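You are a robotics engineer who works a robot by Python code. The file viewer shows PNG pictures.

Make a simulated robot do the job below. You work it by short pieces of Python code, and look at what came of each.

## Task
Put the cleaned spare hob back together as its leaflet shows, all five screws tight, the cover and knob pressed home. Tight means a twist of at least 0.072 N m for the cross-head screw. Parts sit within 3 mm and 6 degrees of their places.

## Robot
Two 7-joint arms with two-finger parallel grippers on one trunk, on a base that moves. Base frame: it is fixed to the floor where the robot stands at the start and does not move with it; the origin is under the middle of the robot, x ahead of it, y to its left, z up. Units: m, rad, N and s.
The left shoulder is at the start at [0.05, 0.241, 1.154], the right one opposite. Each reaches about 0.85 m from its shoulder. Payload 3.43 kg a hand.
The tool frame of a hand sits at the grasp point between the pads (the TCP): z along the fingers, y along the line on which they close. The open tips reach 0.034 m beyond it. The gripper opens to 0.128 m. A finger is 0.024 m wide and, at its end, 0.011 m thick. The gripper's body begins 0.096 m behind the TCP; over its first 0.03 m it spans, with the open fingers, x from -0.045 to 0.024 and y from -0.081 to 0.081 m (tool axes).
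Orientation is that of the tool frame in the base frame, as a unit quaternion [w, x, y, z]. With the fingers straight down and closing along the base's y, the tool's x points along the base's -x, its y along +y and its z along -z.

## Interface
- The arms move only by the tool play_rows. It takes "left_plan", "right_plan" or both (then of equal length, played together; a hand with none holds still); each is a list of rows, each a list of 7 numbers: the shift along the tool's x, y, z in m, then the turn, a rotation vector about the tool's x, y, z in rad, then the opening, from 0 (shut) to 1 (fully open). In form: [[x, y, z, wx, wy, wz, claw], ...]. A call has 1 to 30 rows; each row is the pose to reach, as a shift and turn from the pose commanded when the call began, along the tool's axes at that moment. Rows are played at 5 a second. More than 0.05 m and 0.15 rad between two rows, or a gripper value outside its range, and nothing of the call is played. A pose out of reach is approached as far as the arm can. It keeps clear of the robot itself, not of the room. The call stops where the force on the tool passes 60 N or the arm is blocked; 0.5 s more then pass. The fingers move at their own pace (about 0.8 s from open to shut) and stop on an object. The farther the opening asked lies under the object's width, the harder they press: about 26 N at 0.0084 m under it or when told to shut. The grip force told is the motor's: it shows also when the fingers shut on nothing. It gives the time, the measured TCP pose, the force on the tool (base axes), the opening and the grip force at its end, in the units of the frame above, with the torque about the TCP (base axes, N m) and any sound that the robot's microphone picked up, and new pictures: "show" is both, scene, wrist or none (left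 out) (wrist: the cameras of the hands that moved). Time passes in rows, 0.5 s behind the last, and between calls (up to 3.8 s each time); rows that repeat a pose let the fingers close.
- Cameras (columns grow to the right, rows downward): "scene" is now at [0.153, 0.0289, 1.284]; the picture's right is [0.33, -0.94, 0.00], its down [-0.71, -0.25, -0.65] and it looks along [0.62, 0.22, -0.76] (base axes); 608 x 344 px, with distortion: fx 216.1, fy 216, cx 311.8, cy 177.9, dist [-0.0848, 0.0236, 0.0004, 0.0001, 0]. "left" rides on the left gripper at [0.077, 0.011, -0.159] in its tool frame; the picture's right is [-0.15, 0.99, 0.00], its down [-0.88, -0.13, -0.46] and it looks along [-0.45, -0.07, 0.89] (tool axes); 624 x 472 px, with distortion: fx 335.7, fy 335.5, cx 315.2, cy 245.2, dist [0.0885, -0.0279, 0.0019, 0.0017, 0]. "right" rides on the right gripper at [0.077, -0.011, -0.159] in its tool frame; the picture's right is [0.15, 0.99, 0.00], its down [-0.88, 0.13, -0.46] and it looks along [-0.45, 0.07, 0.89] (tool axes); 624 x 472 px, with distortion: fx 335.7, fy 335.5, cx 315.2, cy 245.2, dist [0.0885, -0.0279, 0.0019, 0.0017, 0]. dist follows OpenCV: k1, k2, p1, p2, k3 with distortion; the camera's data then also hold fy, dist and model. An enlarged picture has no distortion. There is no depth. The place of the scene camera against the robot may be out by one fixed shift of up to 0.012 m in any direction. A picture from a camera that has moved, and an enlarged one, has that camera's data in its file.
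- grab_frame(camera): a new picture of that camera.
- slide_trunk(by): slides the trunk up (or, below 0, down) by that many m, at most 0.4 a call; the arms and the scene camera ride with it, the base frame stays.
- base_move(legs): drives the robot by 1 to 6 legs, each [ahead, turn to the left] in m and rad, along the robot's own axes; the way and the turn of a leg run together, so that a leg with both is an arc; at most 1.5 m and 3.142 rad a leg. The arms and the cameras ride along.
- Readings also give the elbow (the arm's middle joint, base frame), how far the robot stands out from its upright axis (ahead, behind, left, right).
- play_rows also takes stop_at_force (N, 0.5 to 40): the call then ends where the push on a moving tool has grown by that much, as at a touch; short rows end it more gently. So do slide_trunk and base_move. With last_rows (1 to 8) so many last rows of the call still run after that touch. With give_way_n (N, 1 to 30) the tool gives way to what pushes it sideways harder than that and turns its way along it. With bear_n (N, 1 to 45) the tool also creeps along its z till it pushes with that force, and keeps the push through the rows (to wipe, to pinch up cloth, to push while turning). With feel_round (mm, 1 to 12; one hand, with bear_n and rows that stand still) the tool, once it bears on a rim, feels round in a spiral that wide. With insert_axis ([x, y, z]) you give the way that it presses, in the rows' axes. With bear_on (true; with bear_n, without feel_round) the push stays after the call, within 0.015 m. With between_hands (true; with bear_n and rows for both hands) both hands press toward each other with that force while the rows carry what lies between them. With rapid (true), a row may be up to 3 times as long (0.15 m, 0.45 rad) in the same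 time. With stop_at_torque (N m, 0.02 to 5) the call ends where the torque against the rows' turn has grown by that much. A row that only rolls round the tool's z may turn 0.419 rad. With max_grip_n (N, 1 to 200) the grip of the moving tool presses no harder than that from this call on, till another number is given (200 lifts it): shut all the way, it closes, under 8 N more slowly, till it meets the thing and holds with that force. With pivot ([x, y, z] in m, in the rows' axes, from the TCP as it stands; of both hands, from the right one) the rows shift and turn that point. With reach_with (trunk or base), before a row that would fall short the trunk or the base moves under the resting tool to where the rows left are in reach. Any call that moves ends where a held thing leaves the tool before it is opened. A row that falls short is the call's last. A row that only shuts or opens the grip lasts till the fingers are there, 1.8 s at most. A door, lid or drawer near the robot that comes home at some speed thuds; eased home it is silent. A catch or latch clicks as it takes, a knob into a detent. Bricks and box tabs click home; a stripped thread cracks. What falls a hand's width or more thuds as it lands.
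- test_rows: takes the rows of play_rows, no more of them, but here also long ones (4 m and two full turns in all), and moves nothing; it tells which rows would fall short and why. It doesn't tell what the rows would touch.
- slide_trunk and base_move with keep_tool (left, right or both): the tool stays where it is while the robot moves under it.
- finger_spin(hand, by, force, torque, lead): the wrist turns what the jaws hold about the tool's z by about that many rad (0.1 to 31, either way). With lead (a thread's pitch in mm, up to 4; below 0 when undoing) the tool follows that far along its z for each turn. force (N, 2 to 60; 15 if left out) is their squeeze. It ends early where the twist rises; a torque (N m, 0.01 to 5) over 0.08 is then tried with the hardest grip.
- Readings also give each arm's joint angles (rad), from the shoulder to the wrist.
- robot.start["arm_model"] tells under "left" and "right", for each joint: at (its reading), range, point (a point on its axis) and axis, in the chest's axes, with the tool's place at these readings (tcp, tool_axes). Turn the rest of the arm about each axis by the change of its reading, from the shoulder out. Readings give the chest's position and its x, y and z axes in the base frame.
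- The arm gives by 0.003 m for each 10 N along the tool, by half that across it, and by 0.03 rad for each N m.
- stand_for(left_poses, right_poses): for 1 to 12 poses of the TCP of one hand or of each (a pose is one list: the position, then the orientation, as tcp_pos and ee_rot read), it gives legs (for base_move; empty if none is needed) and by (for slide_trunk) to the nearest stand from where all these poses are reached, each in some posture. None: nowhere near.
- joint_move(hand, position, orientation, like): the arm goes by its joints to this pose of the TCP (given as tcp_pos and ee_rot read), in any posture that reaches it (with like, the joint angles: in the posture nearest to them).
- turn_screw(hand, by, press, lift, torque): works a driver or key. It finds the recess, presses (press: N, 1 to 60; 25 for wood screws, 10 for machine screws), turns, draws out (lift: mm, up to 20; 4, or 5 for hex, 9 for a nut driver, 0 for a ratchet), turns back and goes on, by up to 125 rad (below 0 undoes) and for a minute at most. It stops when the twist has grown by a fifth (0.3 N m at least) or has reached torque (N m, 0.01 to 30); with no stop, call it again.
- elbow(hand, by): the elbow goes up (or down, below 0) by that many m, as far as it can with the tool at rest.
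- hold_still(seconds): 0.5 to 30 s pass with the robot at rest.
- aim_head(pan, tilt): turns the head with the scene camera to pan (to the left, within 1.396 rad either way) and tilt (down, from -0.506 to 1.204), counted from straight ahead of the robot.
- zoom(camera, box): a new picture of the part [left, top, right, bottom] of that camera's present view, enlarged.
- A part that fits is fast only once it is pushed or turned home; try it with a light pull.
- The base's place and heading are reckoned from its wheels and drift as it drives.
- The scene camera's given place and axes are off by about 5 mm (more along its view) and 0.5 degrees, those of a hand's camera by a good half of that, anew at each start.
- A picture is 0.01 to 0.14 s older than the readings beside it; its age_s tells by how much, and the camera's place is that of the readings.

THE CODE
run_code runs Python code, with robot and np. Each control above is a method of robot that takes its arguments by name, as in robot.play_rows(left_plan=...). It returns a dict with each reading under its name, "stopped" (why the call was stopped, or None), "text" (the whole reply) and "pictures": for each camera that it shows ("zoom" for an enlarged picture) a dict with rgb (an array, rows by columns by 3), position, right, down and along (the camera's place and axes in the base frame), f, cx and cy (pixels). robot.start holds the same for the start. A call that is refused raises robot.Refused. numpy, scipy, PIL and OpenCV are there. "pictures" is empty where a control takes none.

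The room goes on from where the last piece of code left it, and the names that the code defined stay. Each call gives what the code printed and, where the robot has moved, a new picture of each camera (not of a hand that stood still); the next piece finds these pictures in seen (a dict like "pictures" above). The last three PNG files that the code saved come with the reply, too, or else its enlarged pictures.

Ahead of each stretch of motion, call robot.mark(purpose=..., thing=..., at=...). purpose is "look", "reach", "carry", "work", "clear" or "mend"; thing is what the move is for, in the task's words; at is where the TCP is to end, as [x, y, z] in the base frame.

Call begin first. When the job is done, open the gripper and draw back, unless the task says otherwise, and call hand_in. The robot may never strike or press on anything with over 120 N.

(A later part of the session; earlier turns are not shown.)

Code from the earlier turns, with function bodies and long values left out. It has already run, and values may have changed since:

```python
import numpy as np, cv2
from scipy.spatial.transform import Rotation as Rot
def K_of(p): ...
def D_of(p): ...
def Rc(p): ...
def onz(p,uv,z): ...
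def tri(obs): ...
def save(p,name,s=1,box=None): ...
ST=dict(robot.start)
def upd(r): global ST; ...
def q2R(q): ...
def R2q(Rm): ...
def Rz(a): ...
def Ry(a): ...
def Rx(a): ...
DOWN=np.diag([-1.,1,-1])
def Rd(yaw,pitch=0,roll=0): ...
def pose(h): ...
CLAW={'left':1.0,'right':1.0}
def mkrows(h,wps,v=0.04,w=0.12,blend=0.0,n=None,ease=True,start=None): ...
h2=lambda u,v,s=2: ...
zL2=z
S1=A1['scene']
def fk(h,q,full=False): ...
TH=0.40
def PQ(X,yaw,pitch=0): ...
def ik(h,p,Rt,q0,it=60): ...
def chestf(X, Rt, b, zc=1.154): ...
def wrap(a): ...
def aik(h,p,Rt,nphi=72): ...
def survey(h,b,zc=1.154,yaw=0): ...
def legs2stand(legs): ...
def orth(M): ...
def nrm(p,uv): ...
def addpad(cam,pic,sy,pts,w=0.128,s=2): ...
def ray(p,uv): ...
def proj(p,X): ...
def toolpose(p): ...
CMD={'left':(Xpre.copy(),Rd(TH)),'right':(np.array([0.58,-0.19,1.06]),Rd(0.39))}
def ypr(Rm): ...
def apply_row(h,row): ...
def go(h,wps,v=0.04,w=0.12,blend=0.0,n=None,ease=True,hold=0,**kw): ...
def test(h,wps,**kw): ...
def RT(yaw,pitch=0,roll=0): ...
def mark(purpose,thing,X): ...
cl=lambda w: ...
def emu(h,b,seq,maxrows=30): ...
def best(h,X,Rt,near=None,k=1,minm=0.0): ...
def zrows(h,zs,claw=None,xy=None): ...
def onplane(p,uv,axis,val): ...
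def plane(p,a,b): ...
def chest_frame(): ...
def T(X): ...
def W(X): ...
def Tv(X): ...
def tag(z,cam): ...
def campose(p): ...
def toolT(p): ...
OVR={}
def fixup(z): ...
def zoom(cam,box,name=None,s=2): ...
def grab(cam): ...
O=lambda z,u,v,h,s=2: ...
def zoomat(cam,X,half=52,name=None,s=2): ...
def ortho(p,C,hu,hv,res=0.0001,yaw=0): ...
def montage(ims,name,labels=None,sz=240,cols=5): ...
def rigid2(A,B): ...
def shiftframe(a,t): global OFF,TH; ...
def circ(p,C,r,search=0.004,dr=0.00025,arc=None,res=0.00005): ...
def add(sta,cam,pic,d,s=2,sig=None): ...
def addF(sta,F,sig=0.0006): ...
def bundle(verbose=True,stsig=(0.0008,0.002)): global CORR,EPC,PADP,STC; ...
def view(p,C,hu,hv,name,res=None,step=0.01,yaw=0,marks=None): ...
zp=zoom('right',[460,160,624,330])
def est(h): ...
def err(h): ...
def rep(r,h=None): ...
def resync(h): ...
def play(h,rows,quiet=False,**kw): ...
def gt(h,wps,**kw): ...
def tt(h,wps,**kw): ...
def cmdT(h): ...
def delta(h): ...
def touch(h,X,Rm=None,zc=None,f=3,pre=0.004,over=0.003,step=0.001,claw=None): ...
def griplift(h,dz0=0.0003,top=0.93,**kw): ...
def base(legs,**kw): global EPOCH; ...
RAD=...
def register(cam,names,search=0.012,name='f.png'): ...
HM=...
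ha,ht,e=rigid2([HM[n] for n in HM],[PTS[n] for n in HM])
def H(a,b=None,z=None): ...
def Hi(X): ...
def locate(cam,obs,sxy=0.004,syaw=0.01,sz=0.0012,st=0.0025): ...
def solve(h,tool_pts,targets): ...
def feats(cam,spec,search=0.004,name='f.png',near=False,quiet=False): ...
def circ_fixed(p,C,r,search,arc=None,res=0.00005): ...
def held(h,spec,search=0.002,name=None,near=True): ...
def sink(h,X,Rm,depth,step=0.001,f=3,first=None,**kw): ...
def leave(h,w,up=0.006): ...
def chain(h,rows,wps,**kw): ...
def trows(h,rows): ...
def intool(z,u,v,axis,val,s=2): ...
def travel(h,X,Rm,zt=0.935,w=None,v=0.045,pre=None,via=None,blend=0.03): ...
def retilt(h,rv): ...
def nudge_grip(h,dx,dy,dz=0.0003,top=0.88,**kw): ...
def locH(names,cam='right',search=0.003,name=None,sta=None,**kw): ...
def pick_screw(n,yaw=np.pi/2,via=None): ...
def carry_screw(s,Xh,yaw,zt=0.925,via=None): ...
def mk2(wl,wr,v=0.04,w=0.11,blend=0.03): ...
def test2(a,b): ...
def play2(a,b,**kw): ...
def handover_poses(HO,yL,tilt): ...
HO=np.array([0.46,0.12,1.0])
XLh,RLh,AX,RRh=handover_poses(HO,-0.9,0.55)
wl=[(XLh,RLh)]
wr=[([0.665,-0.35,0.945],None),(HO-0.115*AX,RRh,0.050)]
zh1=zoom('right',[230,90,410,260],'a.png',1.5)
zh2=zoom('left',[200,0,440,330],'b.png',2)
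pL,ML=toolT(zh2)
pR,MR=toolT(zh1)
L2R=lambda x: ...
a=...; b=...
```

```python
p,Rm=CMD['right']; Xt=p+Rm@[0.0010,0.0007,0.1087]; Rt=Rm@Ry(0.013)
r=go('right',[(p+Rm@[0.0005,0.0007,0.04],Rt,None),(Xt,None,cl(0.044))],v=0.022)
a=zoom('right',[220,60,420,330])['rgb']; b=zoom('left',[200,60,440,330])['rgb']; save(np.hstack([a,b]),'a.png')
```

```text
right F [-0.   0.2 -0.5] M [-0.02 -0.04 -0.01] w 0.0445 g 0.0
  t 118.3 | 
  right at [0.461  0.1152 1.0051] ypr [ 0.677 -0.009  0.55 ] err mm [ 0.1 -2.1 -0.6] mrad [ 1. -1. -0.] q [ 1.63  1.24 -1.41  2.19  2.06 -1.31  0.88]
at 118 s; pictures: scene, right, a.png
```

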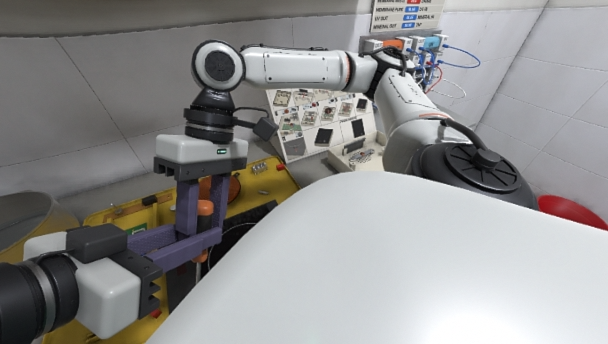

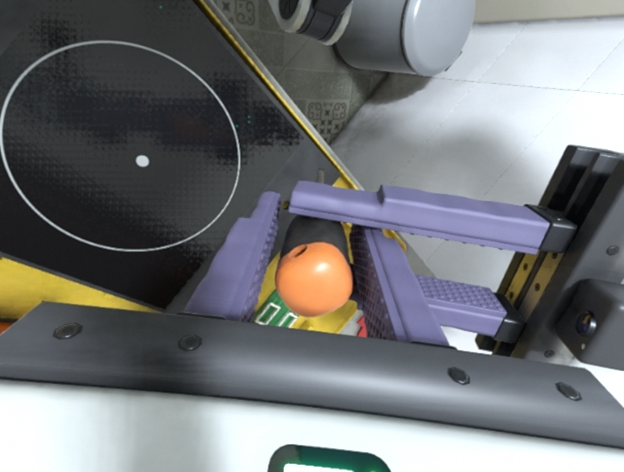

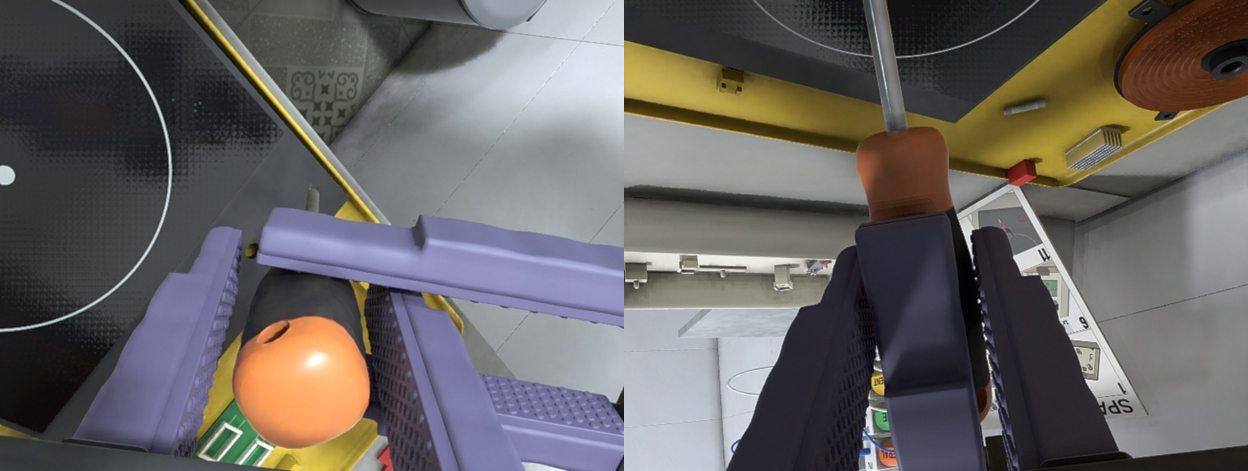

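```python
zt_=zoom('right',[270,150,375,230],'a.png',1); zb_=zoom('right',[260,230,370,325],'b.png',1); zl_=zoom('left',[255,150,375,320],'c.png',1)
print(proj(zt_,toolT(zt_)[0]+toolT(zt_)[1]@[0,0,0.158]),proj(zb_,toolT(zb_)[0]+toolT(zb_)[1]@[0,0,-0.037]))
```

```text
[277.244  102.4443] [310.9782 243.408 ]
at 118 s; pictures: a.png, b.png, c.png
```

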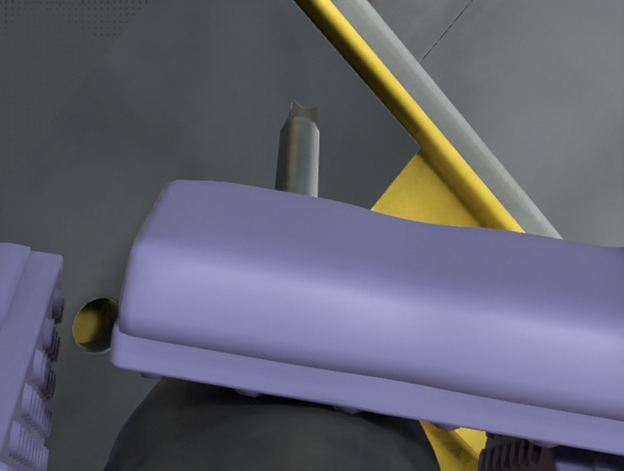

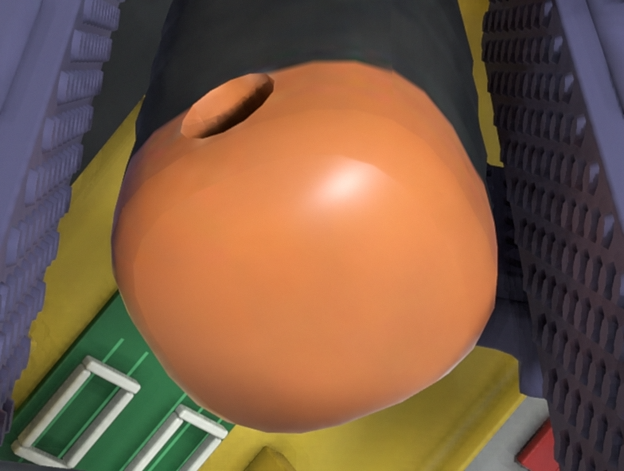

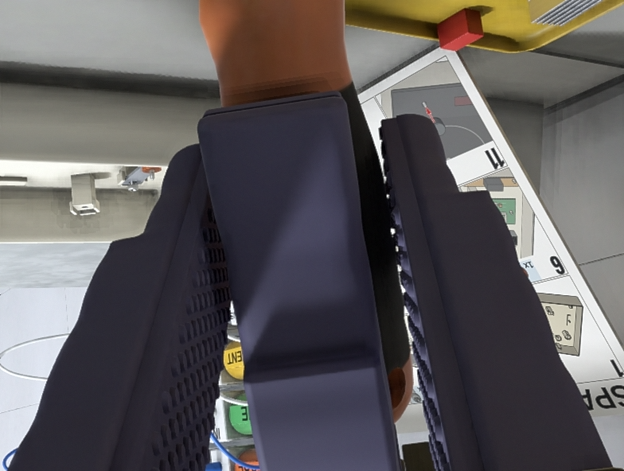

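```python
row=[-0.0004,0.0003,0,-0.0226,0,0]
r=play('right',[row+[CLAW['right']],row+[0.0]]); rep(r,'left')
a=zoom('right',[270,150,375,230])['rgb']; b=zoom('right',[260,230,370,325])['rgb']; save(np.hstack([a,b]),'a.png')
```

```text
right F [0.5 0.7 0.2] M [ 0.02 -0.03 -0.01] w 0.0331 g 26.1
  t 119.4 | 
  right at [0.4619 0.1163 1.0049] ypr [ 0.675 -0.01   0.575] err mm [ 0.9 -1.4 -1. ] mrad [ 3.  1. -2.] q [ 1.62  1.25 -1.41  2.18  2.08 -1.29  0.85]
left F [-0.2 -1.4 -1. ] M [-0.02  0.04  0.02] w 0.033 g 26.0
  t 119.4 |
at 119 s; pictures: scene, right, a.png
```

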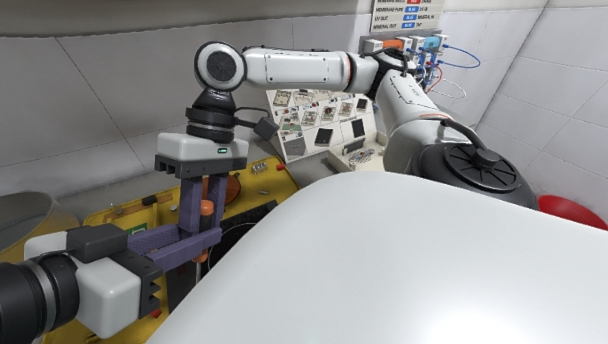

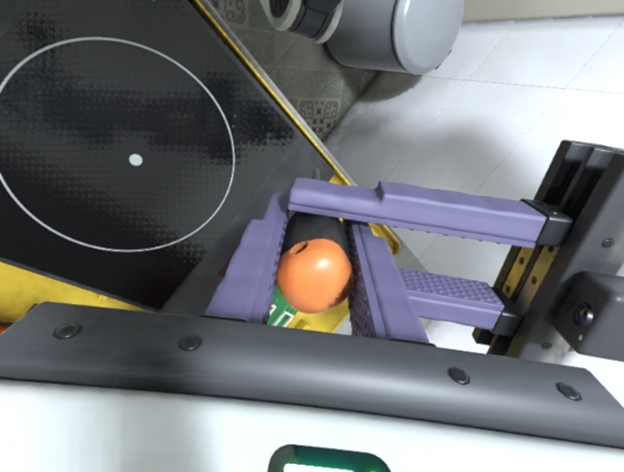

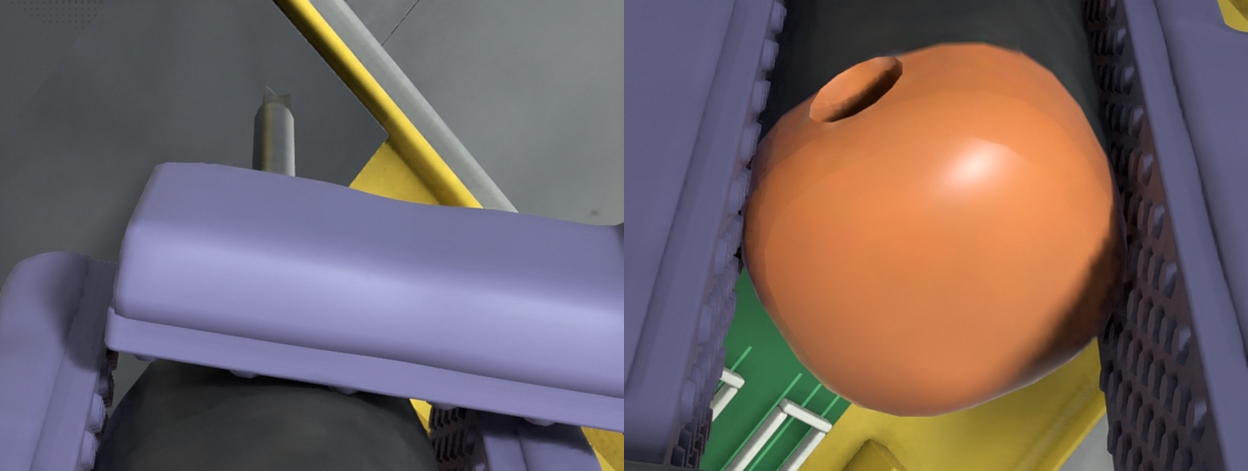

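```python
HAND={'left':CMD['left'],'right':CMD['right']}; HANDT={h:(T(HAND[h][0]),Rz(-TH)@HAND[h][1]) for h in HAND}
p,Rm=CMD['left']; mark('clear','screwdriver',p+Rm@[0,0,-0.075])
w=cl(0.05); r=play('left',[[0,0,0,0,0,0,w],[0,0,-0.012,0,0,0,w],[0,0,-0.04,0,0,0,w],[0,0,-0.065,0,0,0,w],[0,0,-0.075,0,0,0,w]])
assert ST['right_gripper_width']>0.03
zd1=zoom('right',[270,150,375,230]); zd2=zoom('left',[200,0,440,330]); zd3=zoom('scene',[150,175,260,290])
save(np.hstack([zd1['rgb'],zd2['rgb']]),'a.png')
```

```text
left F [-0.8 -0.3 -1.3] M [-0.01  0.06 -0.02] w 0.05 g 0.2
  t 121.3 | 
  left at [0.4136 0.1789 1.0564] ypr [-0.895  0.932 -0.003] err mm [0.2 0.2 1. ] mrad [0. 2. 2.] q [ 2.29  0.45 -2.12  2.19  2.33 -0.17 -0.32]
at 121 s; pictures: scene, left, a.png
```

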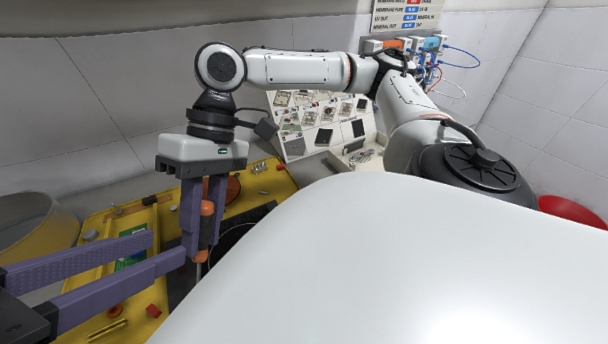

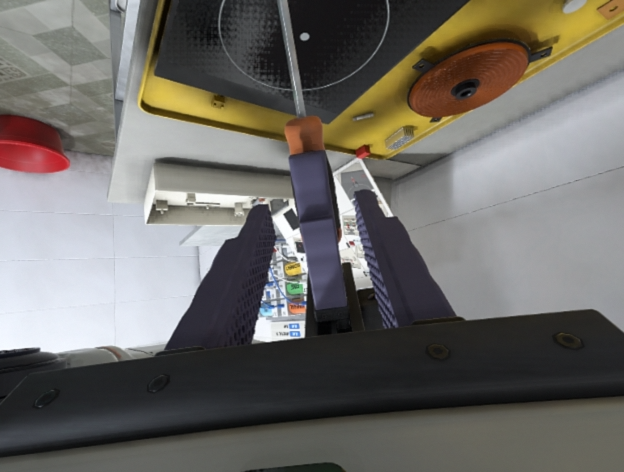

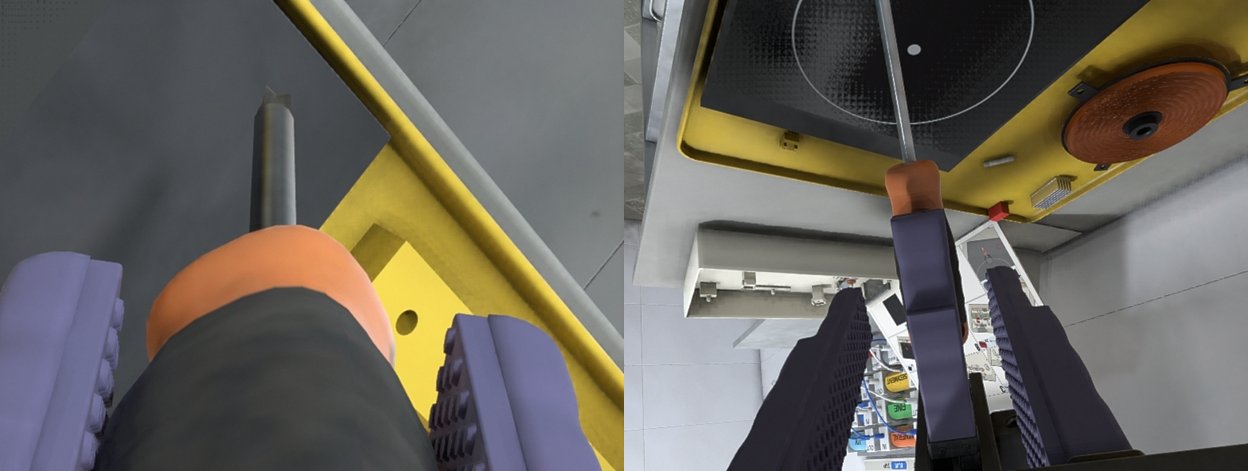

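```python
pR,MR=toolT(zd1)
def inR(z,uv,axis,val,ref=None):
    p,M=ref or (pR,MR); o,d=ray(z,uv); o=M.T@(o-p); d=M.T@d; return o+d*(val-o[axis])/d[axis]
print('shaft',inR(zd2,(258,0),1,0)*1000,inR(zd2,(285,160),1,0)*1000,'finger mid',inR(zd2,(293,212),1,0.0275)*1000)
print('tip ray',inR(zd1,(275,100),2,0.158)*1000)
mark('carry','screwdriver',W(H(0,0.046,0.997)))
X=H(0,0.046,1.001)
wps=[([0.52,-0.05,1.035],None),([0.62,-0.26,1.038],RT(ha+np.pi/2)),([0.66,-0.35,1.035],None),([X[0],X[1],1.02],None),(X,None)]
rows=mkrows('right',[(W(x[0]),x[1],None) for x in wps],v=0.035,w=0.1,blend=0.015,start=CMD['right'])
p0,R0=CMD['right']
for x in rows: print(T(p0+R0@(np.array(x[:3])+Rot.from_rotvec(x[3:6]).apply([0,0,0.158]))).round(3),end='')
assert trows('right',rows)
r=play('right',rows)
F=locH(['v_br','v_fr','v_b2r','v_f2r','post_R','post_front'])
zt_=zoom('right',[270,135,375,215]); zs_=zoomat('scene',H(0,0.046,0.84),half=18); save(np.hstack([zt_['rgb'][:346],zs_['rgb']]),'a.png')
```

```text
shaft [ -1.4739   0.     121.4332] [-1.7414  0.     55.4366] finger mid [-2.9335 27.5    34.2843]
tip ray [  0.3362  -0.4155 158.    ]
[0.412 0.166 0.876][0.423 0.135 0.881][0.434 0.104 0.887][0.445 0.073 0.892][0.456 0.042 0.898][0.467 0.011 0.901][ 0.477 -0.014  0.898][ 0.488 -0.039  0.895][ 0.5   -0.064  0.892][ 0.512 -0.089  0.889][ 0.525 -0.114  0.887][ 0.539 -0.138  0.884][ 0.553 -0.162  0.883][ 0.568 -0.185  0.881][ 0.583 -0.208  0.881][ 0.598 -0.23   0.88 ][ 0.614 -0.252  0.88 ][ 0.629 -0.281  0.879][ 0.643 -0.311  0.878][ 0.656 -0.341  0.877][ 0.671 -0.362  0.858][ 0.672 -0.363  0.843]22 rows: every row is in reach
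right F [-0.7  0.4 -1.1] M [-0.01  0.01  0.03] w 0.0331 g 25.9
  t 126.1 | 
  right at [ 0.6728 -0.365   1.    ] ypr [1.629 0.002 0.004] err mm [ 1.  -1.8 -1. ] mrad [ 1.  4. -0.] q [ 1.12  1.87 -1.    1.37  1.67 -1.73 -1.48]
  v_br d=[0.29 2.51] r=2.27 q=13;  v_fr d=[0.38 2.09] r=2.26 q=15;  v_b2r d=[0.39 2.42] r=2.28 q=13;  v_f2r d=[0.41 2.18] r=2.25 q=15;  post_R d=[0.78 1.86] r=2.93 q=12;  post_front d=[0.2  0.98] r=2.89 q=13;
  located: shift [-0.44 -2.11 -0.26 -0.68  0.17 -7.52] res [-0.2 -0.2  0.3 -0.1 -0.1 -0.1  0.1 -0.3 -0.2  0.6  0.1  0.1]
at 126 s; pictures: scene, right, a.png
```

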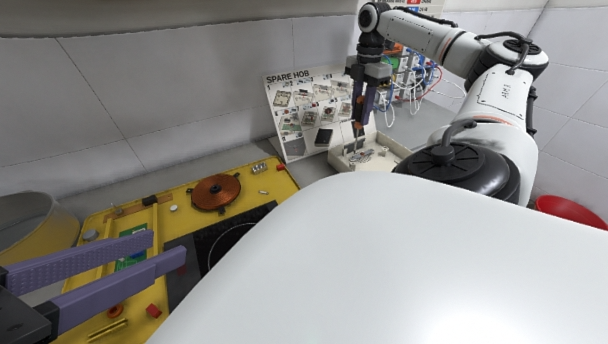

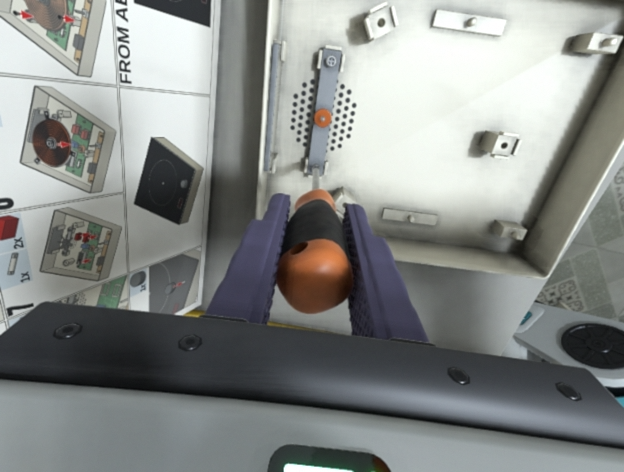

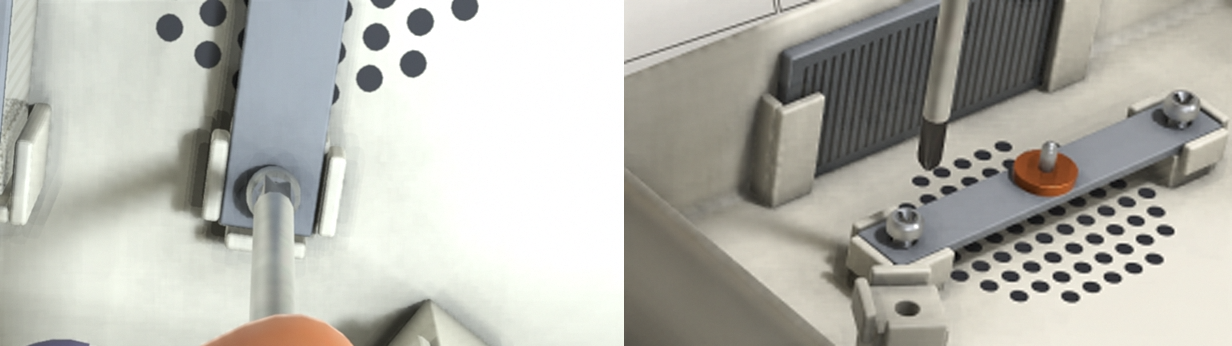

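```python
print(proj(zs_,H('post_L')),proj(zs_,H(0,0.046,0.831)),proj(zs_,H(0,-0.046,0.831)))
locate('scene',[(zs_,(282,309),H('post_L')),(zs_,(280,213),H(0,0.046,0.8305)),(zs_,(557,99),H(0,-0.046,0.8305))],sxy=0.006,sz=0.005,st=0.008,syaw=0.01)
def locS(names=('post_L','post_R','v_fl','v_fr','v_f2r','v_f2l'),search=0.002,name=None):
    "head camera against the base; starts from its last located pose"
    global SCN
    if OVR.get('scene',(None,))[0]!=ST['t']:
        z=grab('scene'); OVR['scene']=(ST['t'],z['P']+SCN[0],SCN[1]@z['Q'])
    obs=[];ims=[]
    for n in names:
        z=zoomat('scene',H(n),half=25); X,rr,q,im=circ(z,H(n),RAD[n],search); ims.append(im)
        ok=q>4 and abs(rr-RAD[n])<0.0004; print('  %s d=%s q=%.0f%s'%(n,((X-H(n))[:2]*1000).round(1),q,'' if ok else ' DROP'),end=';')
        if ok: obs.append((z,proj(z,X),H(n)))
    print(); locate('scene',obs,sxy=0.006,sz=0.005,st=0.008,syaw=0.01); o=OVR.pop('scene'); z=grab('scene'); OVR['scene']=o; SCN=(o[1]-z['P'],o[2]@z['Q'].T)
    if name: montage(ims,name,sz=150,cols=8)
locS(name='f.png'); fixup(zs_)
Xt,e=tri([(zs_,(304,168)),(zt_,(275,189))]); pR,MR=toolT(zt_); print('tip',Hi(Xt)*1000,e,'in tool',MR.T@(Xt-pR)*1000)
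zr=zoomat('right',H(0,-0.046,0.831)); Xr,_,_,_=circ(zr,H(0,-0.046,0.831),0.00285,0.002)
print('right head',Hi(tri([(zs_,(557,99)),(zr,proj(zr,Xr))])[0])*1000,'left head ray',Hi(onz(zs_,(280,213),0.8305))*1000)
```

```text
[298.2318 294.2071] [297.7707 203.2993] [574.1504  86.6243]
  located: shift [ 1.89 -2.6   1.16 -1.69  0.71 -3.45] res [-0.3 -1.1  0.3  1.3  0.  -0.1]
  post_L d=[-0.7  0.3] q=9;  post_R d=[-0.7 -0.5] q=9;  v_fl d=[-0.7 -0.1] q=11;  v_fr d=[-0.4 -0.1] q=11;  v_f2r d=[-0.7 -0.1] q=11;  v_f2l d=[-0.7 -0. ] q=11;
  located: shift [ 1.39 -4.07  0.52 -0.79 -0.84 -1.71] res [ 0.2 -0.2 -0.4  0.1 -0.1 -0.   0.3  0.2  0.1  0.  -0.  -0.1]
tip [  0.3141  41.1862 843.3775] [0.0001, 0.0001] in tool [  0.4545  -0.3627 156.8506]
right head [  0.2585 -45.8021 830.6634] left head ray [  1.6927  45.2964 830.5   ]
at 126 s; pictures: f.png
```

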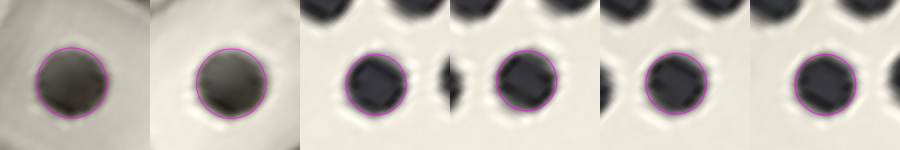

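```python
DT=np.array([0.00045,-0.00036,0.1569])
def tipto(Xh,gap=0.005,n=2):
    z=grab('right'); p,M=toolT(z); tip=p+M@DT; mv=np.array(Xh)+[0,0,gap]-tip; print('  tip move',(mv*1000).round(2)); return cmdT('right')+mv
XL=H(0.0001,0.0458,0.8307)
mark('reach','screw',W(XL+[0,0,0.162]))
r=gt('right',[(tipto(XL),None)],n=3)
F=locH(['v_br','v_fr','v_b2r','v_f2r','post_R','post_front'],sxy=0.005)
X=tipto(XL)
zt_=zoom('right',[270,135,375,215]); zs_=zoomat('scene',H(0,0.046,0.84),half=18); save(np.hstack([zt_['rgb'][:346],zs_['rgb']]),'a.png')
```

```text
tip move [-0.48  4.59 -7.63]
right F [ 0.2 -0.3 -0.7] M [ 0.01 -0.03 -0.02] w 0.0331 g 25.6
  t 127.1 | 
  right at [ 0.6716 -0.3596  0.993 ] ypr [1.628 0.001 0.006] err mm [ 0.3 -0.9 -0.4] mrad [ 1.  6. -1.] q [ 1.12  1.87 -1.03  1.4   1.68 -1.7  -1.46]
  v_br d=[0.08 1.9 ] r=2.26 q=13;  v_fr d=[0.1 1.6] r=2.27 q=15;  v_b2r d=[0.14 1.85] r=2.27 q=13;  v_f2r d=[0.21 1.64] r=2.26 q=15;  post_R d=[0.48 1.44] r=2.94 q=12;  post_front d=[-0.03  0.72] r=2.90 q=13;
  located: shift [-0.22 -1.65 -0.21 -0.39 -0.05 -5.92] res [-0.1 -0.1  0.  -0.2 -0.1 -0.   0.2 -0.2 -0.   0.3  0.   0. ]
  tip move [ 0.4  -0.78 -0.29]
at 127 s; pictures: scene, right, a.png
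```

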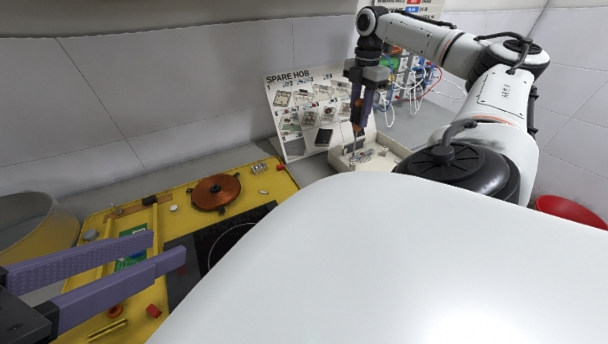

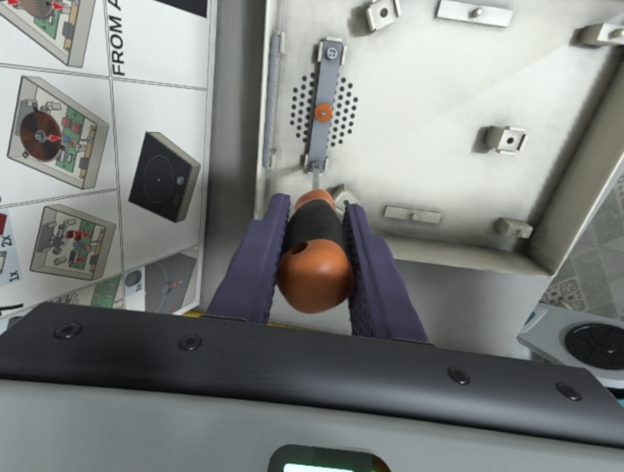

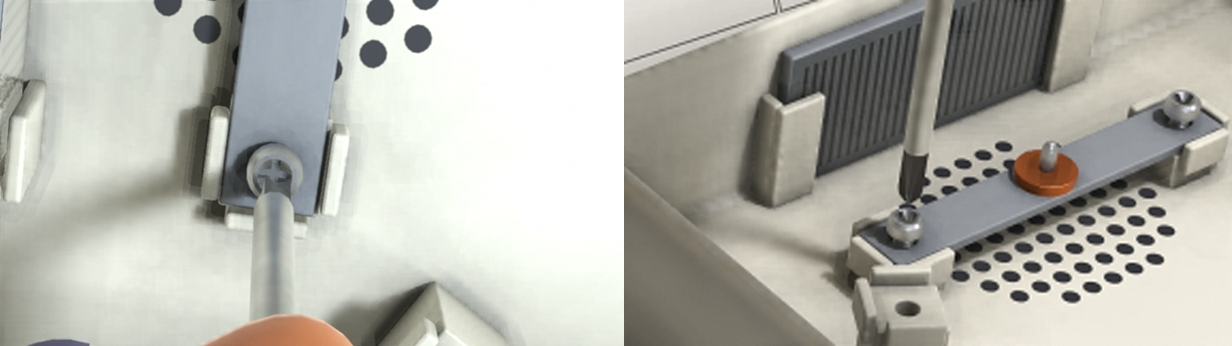

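```python
mark('work','screw',W(XL+[0,0,0.152]))
def screw(by=45,torque=0.13,press=10):
    r=upd(robot.turn_screw(hand='right',by=by,press=press,lift=4,torque=torque)); rep(r,'right'); CMD['right']=est('right'); err('right'); return r
r=screw()
zt_=zoom('right',[270,135,375,215]); zs_=zoomat('scene',H(0,0.046,0.84),half=18); save(np.hstack([zt_['rgb'][:346],zs_['rgb']]),'a.png')
```

```text
right F [ 0.2 -0.1  0. ] M [ 0.05  0.01 -0.01] w 0.0331 g 26.0
  t 184.0 | turned: 13.928
  right at [ 0.6711 -0.3607  0.9881] ypr [-2.05   0.003  0.004] err mm [0. 0. 0.] mrad [0. 0. 0.] q [ 0.7   1.99 -0.87  1.41  1.9  -1.5   2.18]
at 184 s; pictures: scene, right, a.png
```

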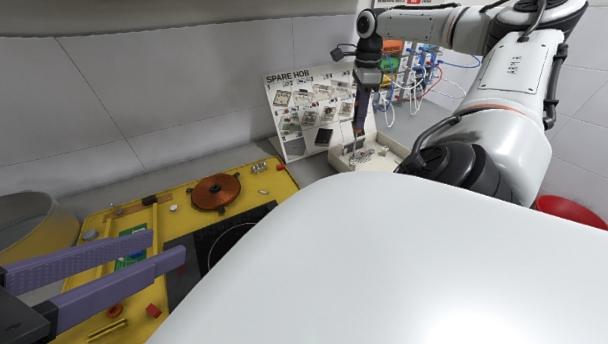

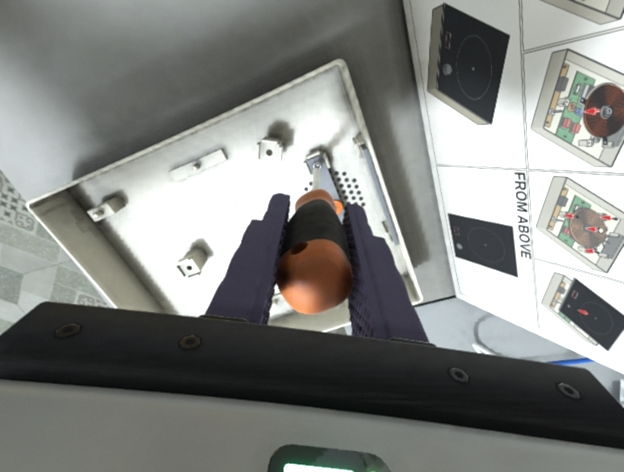

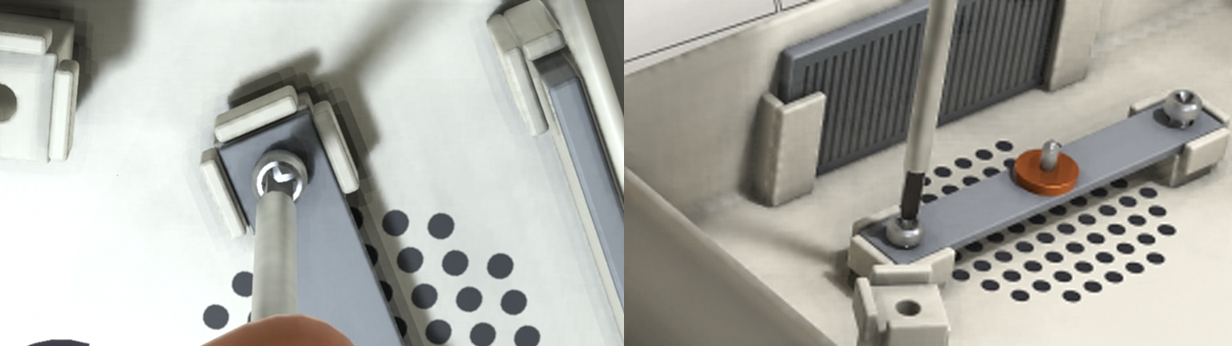

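```python
r=screw()
zt_=zoom('right',[270,135,375,215]); zs_=zoomat('scene',H(0,0.046,0.84),half=18); save(np.hstack([zt_['rgb'][:346],zs_['rgb']]),'a.png')
```

```text
right F [0.1 0.7 2.2] M [0.01 0.14 0.  ] w 0.0331 g 26.0
  t 219.6 | turned: 11.676 / stopped: the twist has grown
  right at [ 0.6726 -0.3603  0.982 ] ypr [-0.802  0.009  0.004] err mm [0. 0. 0.] mrad [0. 0. 0.] q [ 0.77  1.97 -0.91  1.42  1.86 -1.5   0.94]
at 220 s; pictures: scene, right, a.png
```

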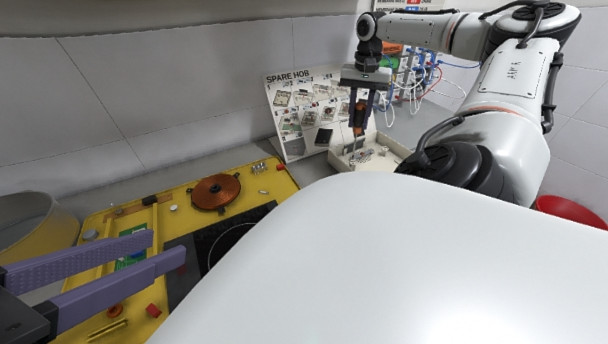

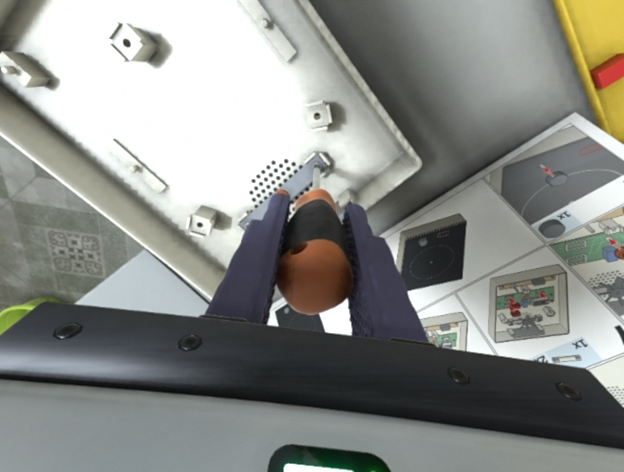

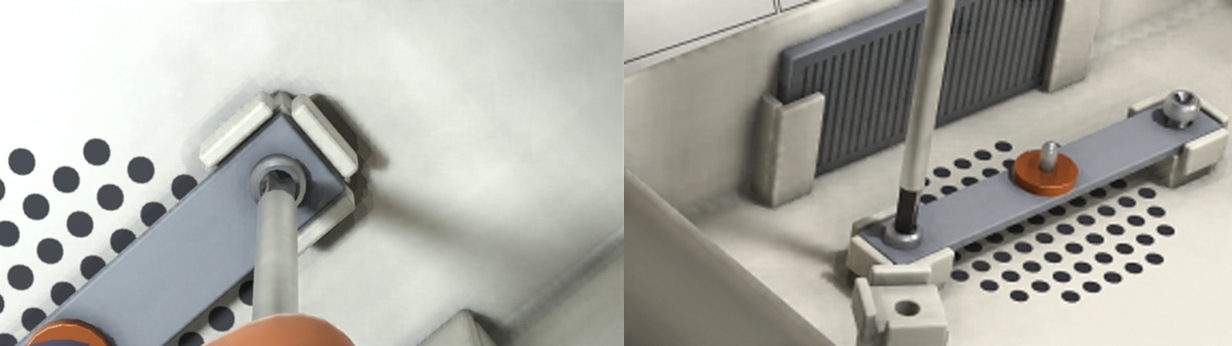

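```python
print(r['text'].split('\n')[-3:])
F=locH(['v_fl','v_bl','v_b2l','v_f2l','post_L','post_front'],sxy=0.005)
p,M=toolT(grab('right')); print('tip',Hi(p+M@DT)*1000)
yaw=ypr(Rz(-TH)@CMD['right'][1])[0]; XR_=H(0.0002,-0.0459,0.8307); c=cmdT('right')
off=c-p; X=XR_+[0,0,0.006]-(Rz(-TH)@RT(yaw))@DT+off
mark('reach','screw',W(X))
r=gt('right',[(c+[0,0,0.008],None),(c+[0.001,-0.012,0.022],RT(yaw)),([X[0],X[1]+0.01,c[2]+0.022],None),(X,None)],v=0.015,blend=0.006)
F=locH(['v_fl','v_bl','v_fr','v_br','post_L','post_R','post_front'],sxy=0.005)
X=tipto(XR_)
zt_=zoom('right',[270,135,375,215]); zs_=zoomat('scene',H(0,0,0.84),half=18); save(np.hstack([zt_['rgb'][:346],zs_['rgb']]),'a.png')
```

```text
['head pan, tilt: [-1.098, 0.752]', 'turned: 11.676', 'stopped: the twist has grown']
  v_fl d=[ 1.18 -3.39] r=2.25 q=15;  v_bl d=[-1.45 -2.59] r=1.99 q=3 DROP;  v_b2l d=[-3.85 -0.19] r=-0.00 q=11 DROP;  v_f2l d=[ 1.08 -3.39] r=2.22 q=15;  post_L d=[0.34 3.46] r=2.91 q=11;  post_front d=[1.08 3.2 ] r=2.89 q=13;
  located: shift [-3.84  0.02  0.86  2.63  2.08 36.37] res [  3.8  -2.4   4.3  -0.4 -10.   26.6  -1.3  -0.3]
tip [ -1.3952  52.1887 825.6958]
right F [-0.2 -0.1 -0.3] M [-0.   -0.03  0.01] w 0.0331 g 26.2
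  t 221.8 | 
  right at [ 0.6814 -0.4592  0.992 ] ypr [-0.8    0.002  0.   ] err mm [ 0.4 -0.7 -1. ] mrad [-1. -2.  2.] q [ 0.74  1.88 -0.87  0.98  1.82 -1.6   0.59]
  v_fl d=[0.02 2.15] r=2.23 q=15;  v_bl d=[-0.15  2.49] r=2.26 q=13;  v_fr d=[0.18 2.25] r=2.26 q=15;  v_br d=[0.02 2.6 ] r=2.26 q=13;  post_L d=[-0.57  1.93] r=2.99 q=6;  post_R d=[0.38 2.26] r=2.91 q=11;
  located: shift [ 0.13 -1.91  0.44 -0.26  0.57 -6.42] res [-0.2 -0.3 -0.  -0.1 -0.4 -0.1 -0.2  0.1  0.5  0.2  0.2  0.3]
  tip move [-2.85  6.8   0.23]
at 222 s; pictures: scene, right, a.png
```

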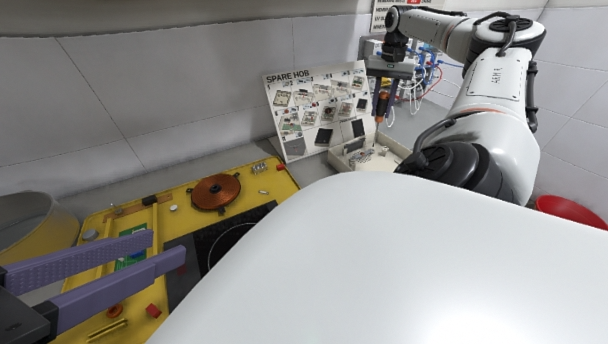

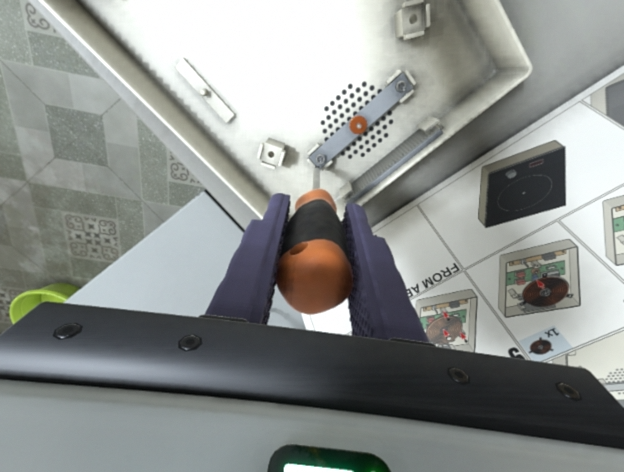

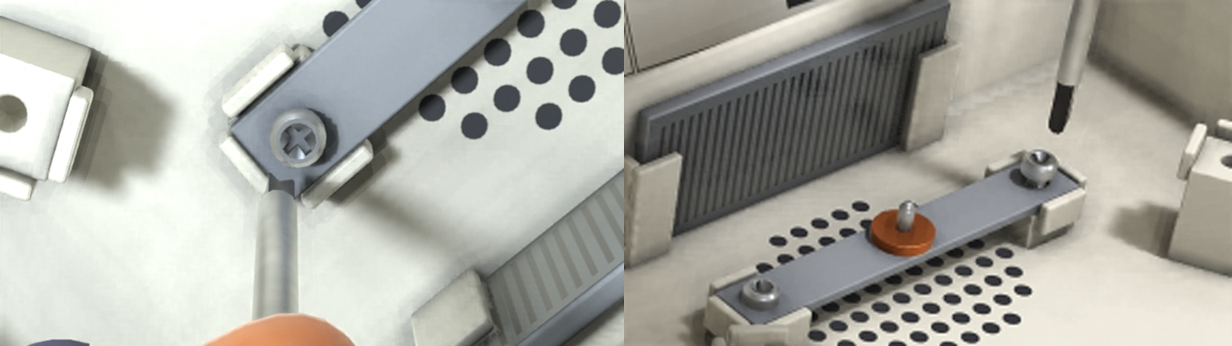

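```python
_locate=locate
def locH(names,cam='right',search=0.003,name=None,**kw):
    OVR.pop(cam,None); F={};ims=[]; f0=grab(cam); off=np.zeros(3); txt=''
    for n in sorted(names,key=lambda n:n.startswith('v_')):
        u,v=proj(f0,H(n))
        if not(8<u<616 and 8<v<335): continue
        dot=n.startswith('v_'); z=zoomat(cam,H(n)); X,rr,q,im=circ(z,H(n)+(off if dot else 0),RAD[n],0.0022 if dot and F else search+(0 if dot else 0.002)); ok=q>5.5 and abs(rr-RAD[n])<0.00017; ims.append(im)
        txt+=' %s %s%s;'%(n,((X-H(n))[:2]*1000).round(1),'' if ok else ' DROP')
        if ok: F[n]=(z,proj(z,X),X); off=np.mean([F[k][2]-H(k) for k in F],0)
    print(txt)
    if name: montage(ims,name,sz=150,cols=8)
    _locate(cam,[(F[n][0],F[n][1],H(n)) for n in F],**kw)
    res=[np.linalg.norm(onz(fixup(F[n][0]),F[n][1],H(n)[2])-H(n)) for n in F]; assert len(F)>=2 and max(res)<0.0008,res
    return F
def rehome(F):
    "take the base's pose over from what was seen"
    global ha,ht
    ha,ht,e=rigid2([HM[n] for n in F],[F[n][2] for n in F]); OVR.clear(); print('base at',ha,ht)
rehome(F)
F=locH(['v_fl','v_bl','v_fr','v_br','post_R','post_front'])
XR_=H(0.0002,-0.0459,0.8307)
r=gt('right',[(tipto(XR_),None)],n=3)
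F=locH(['v_fl','v_bl','v_fr','v_br','post_R','post_front'])
mv=tipto(XR_)-cmdT('right')
if np.linalg.norm(mv[:2])<0.0012:
    mark('work','screw',W(XR_+[0,0,0.152])); r=screw()
    if 'twist' not in r['text']: r=screw()
zt_=zoom('right',[270,135,375,215]); zs_=zoomat('scene',H(0,0,0.84),half=18); save(np.hstack([zt_['rgb'][:346],zs_['rgb']]),'a.png')
```

```text
base at 0.06481544343855816 [ 0.6745 -0.4068  0.    ]
 post_R [-0.1  0.2]; v_fl [ 0.1 -0. ]; v_bl [-0. -0.]; v_fr [0.1 0. ]; v_br [-0.   0.1];
  located: shift [-0.05 -0.07  0.38  0.01  0.1   0.96] res [ 0.   0.3  0.2 -0.2  0.1  0.1 -0.  -0.3 -0.2  0.2]
  tip move [-2.9   6.8   0.27]
right F [ 0.   0.  -0.6] M [0.   0.   0.01] w 0.0331 g 25.7
  t 222.8 | 
  right at [ 0.678  -0.4518  0.9921] ypr [-0.801  0.001  0.002] err mm [-0.1 -0.1 -1.1] mrad [ 1. -2.  1.] q [ 0.75  1.9  -0.9   1.04  1.84 -1.59  0.62]
 post_R [ 0.8 -0.3]; v_fl [ 1.2 -0.2]; v_bl [ 1.2 -0.3]; v_fr [ 1.2 -0.2]; v_br [ 1.1 -0.4];
  located: shift [-1.02  0.14 -0.12 -0.04  0.35  2.96] res [ 0.3  0.2  0.  -0.1 -0.1  0.1 -0.2 -0.2 -0.1  0. ]
  tip move [ 0.01 -0.51  0.05]
right F [-0.7  0.4 -1.6] M [-0.01 -0.01  0.01] w 0.0331 g 25.9
  t 280.0 | turned: 13.579
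  right at [ 0.6785 -0.4522  0.9879] ypr [-2.383  0.007  0.002] err mm [0. 0. 0.] mrad [0. 0. 0.] q [ 0.78  1.89 -0.92  1.04  1.81 -1.6   2.21]
right F [-1.5  0.3  2.3] M [-0.03  0.08  0.  ] w 0.0331 g 26.1
  t 323.6 | turned: 14.207 / stopped: the twist has grown
  right at [ 0.6772 -0.4515  0.9822] ypr [-0.817  0.011 -0.   ] err mm [0. 0. 0.] mrad [0. 0. 0.] q [ 0.88  1.88 -0.98  1.06  1.77 -1.6   0.66]
at 324 s; pictures: scene, right, a.png
```

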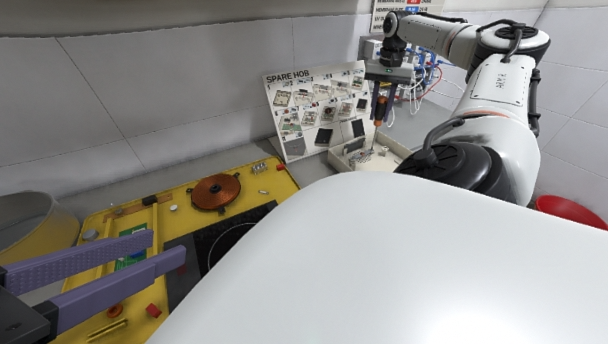

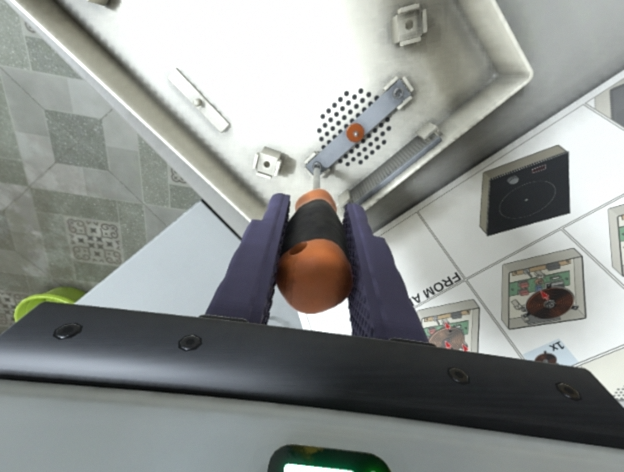

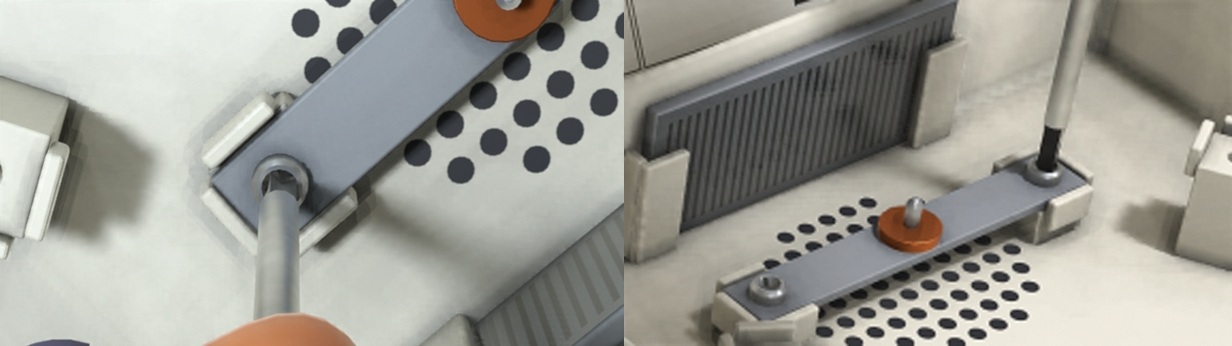

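```python
ims=[]
for p_ in (zp,zL2,S1):
    im=ortho(p_,np.array([0.79,0.59,0.808]),0.15,0.15,0.00075).copy(); cv2.circle(im,(200,200),int(0.12/0.00075),(255,0,255),1); ims.append(im)
save(np.hstack(ims),'a.png')
XLk=np.array([0.36,0.40,0.905]); RLk=RT(-0.9,1.31)
print(cmdT('left'),best('left',W(XLk),RLk,np.array(ST['left_joint angles']),1,0.1))
tt('left',[(XLk,RLk)])
print('cover front',onz(S1,(188,240),0.824),onz(S1,(311,233),0.824),'rim',onz(S1,(250,241),0.815))
```

```text
[0.4134 0.1787 1.0554] [(np.float64(0.10019443857656585), array([ 0.9979,  1.1361, -1.4368,  1.8009,  2.7621, -0.7675, -1.762 ]), array([ 0.1763,  0.5139, -0.0783]))]
every row is in reach
cover front [0.3769 0.2375 0.824 ] [ 0.3777 -0.0522  0.824 ] rim [0.371 0.092 0.815]
at 324 s; pictures: scene, a.png
```

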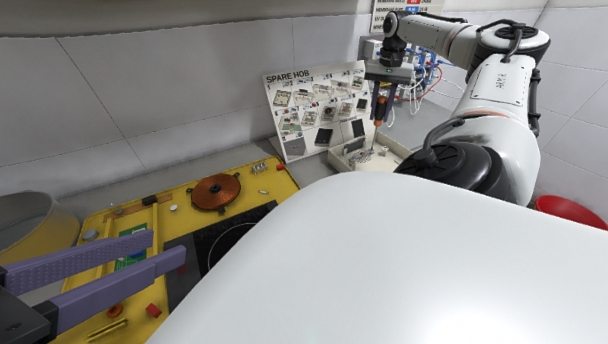

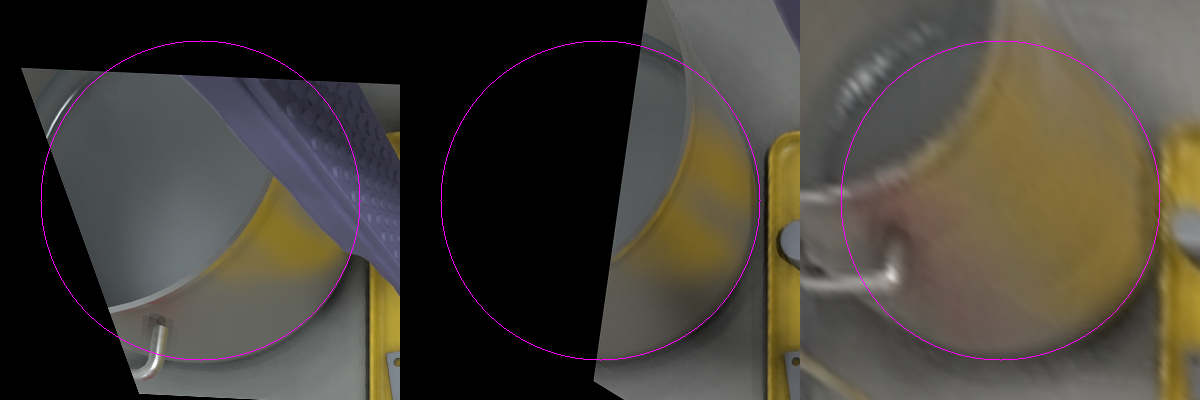

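```python
mark('look','fan',W(XLk))
r=gt('left',[(XLk,RLk)],v=0.04)
z=zoomat('left',[0.5,0.2,0.812],half=110,name='a.png',s=2); zUnder=z
```

```text
left F [ 0.8 -0.  -0.4] M [0.01 0.02 0.01] w 0.05 g 0.1
  t 325.6 | 
  left at [0.3598 0.4004 0.9055] ypr [-0.884  1.317 -0.017] err mm [-0.2  0.4  0.5] mrad [-8. -1. -1.] q [ 0.82  1.12 -1.22  1.79  2.65 -0.81 -1.68]
at 326 s; pictures: scene, left, a.png
```

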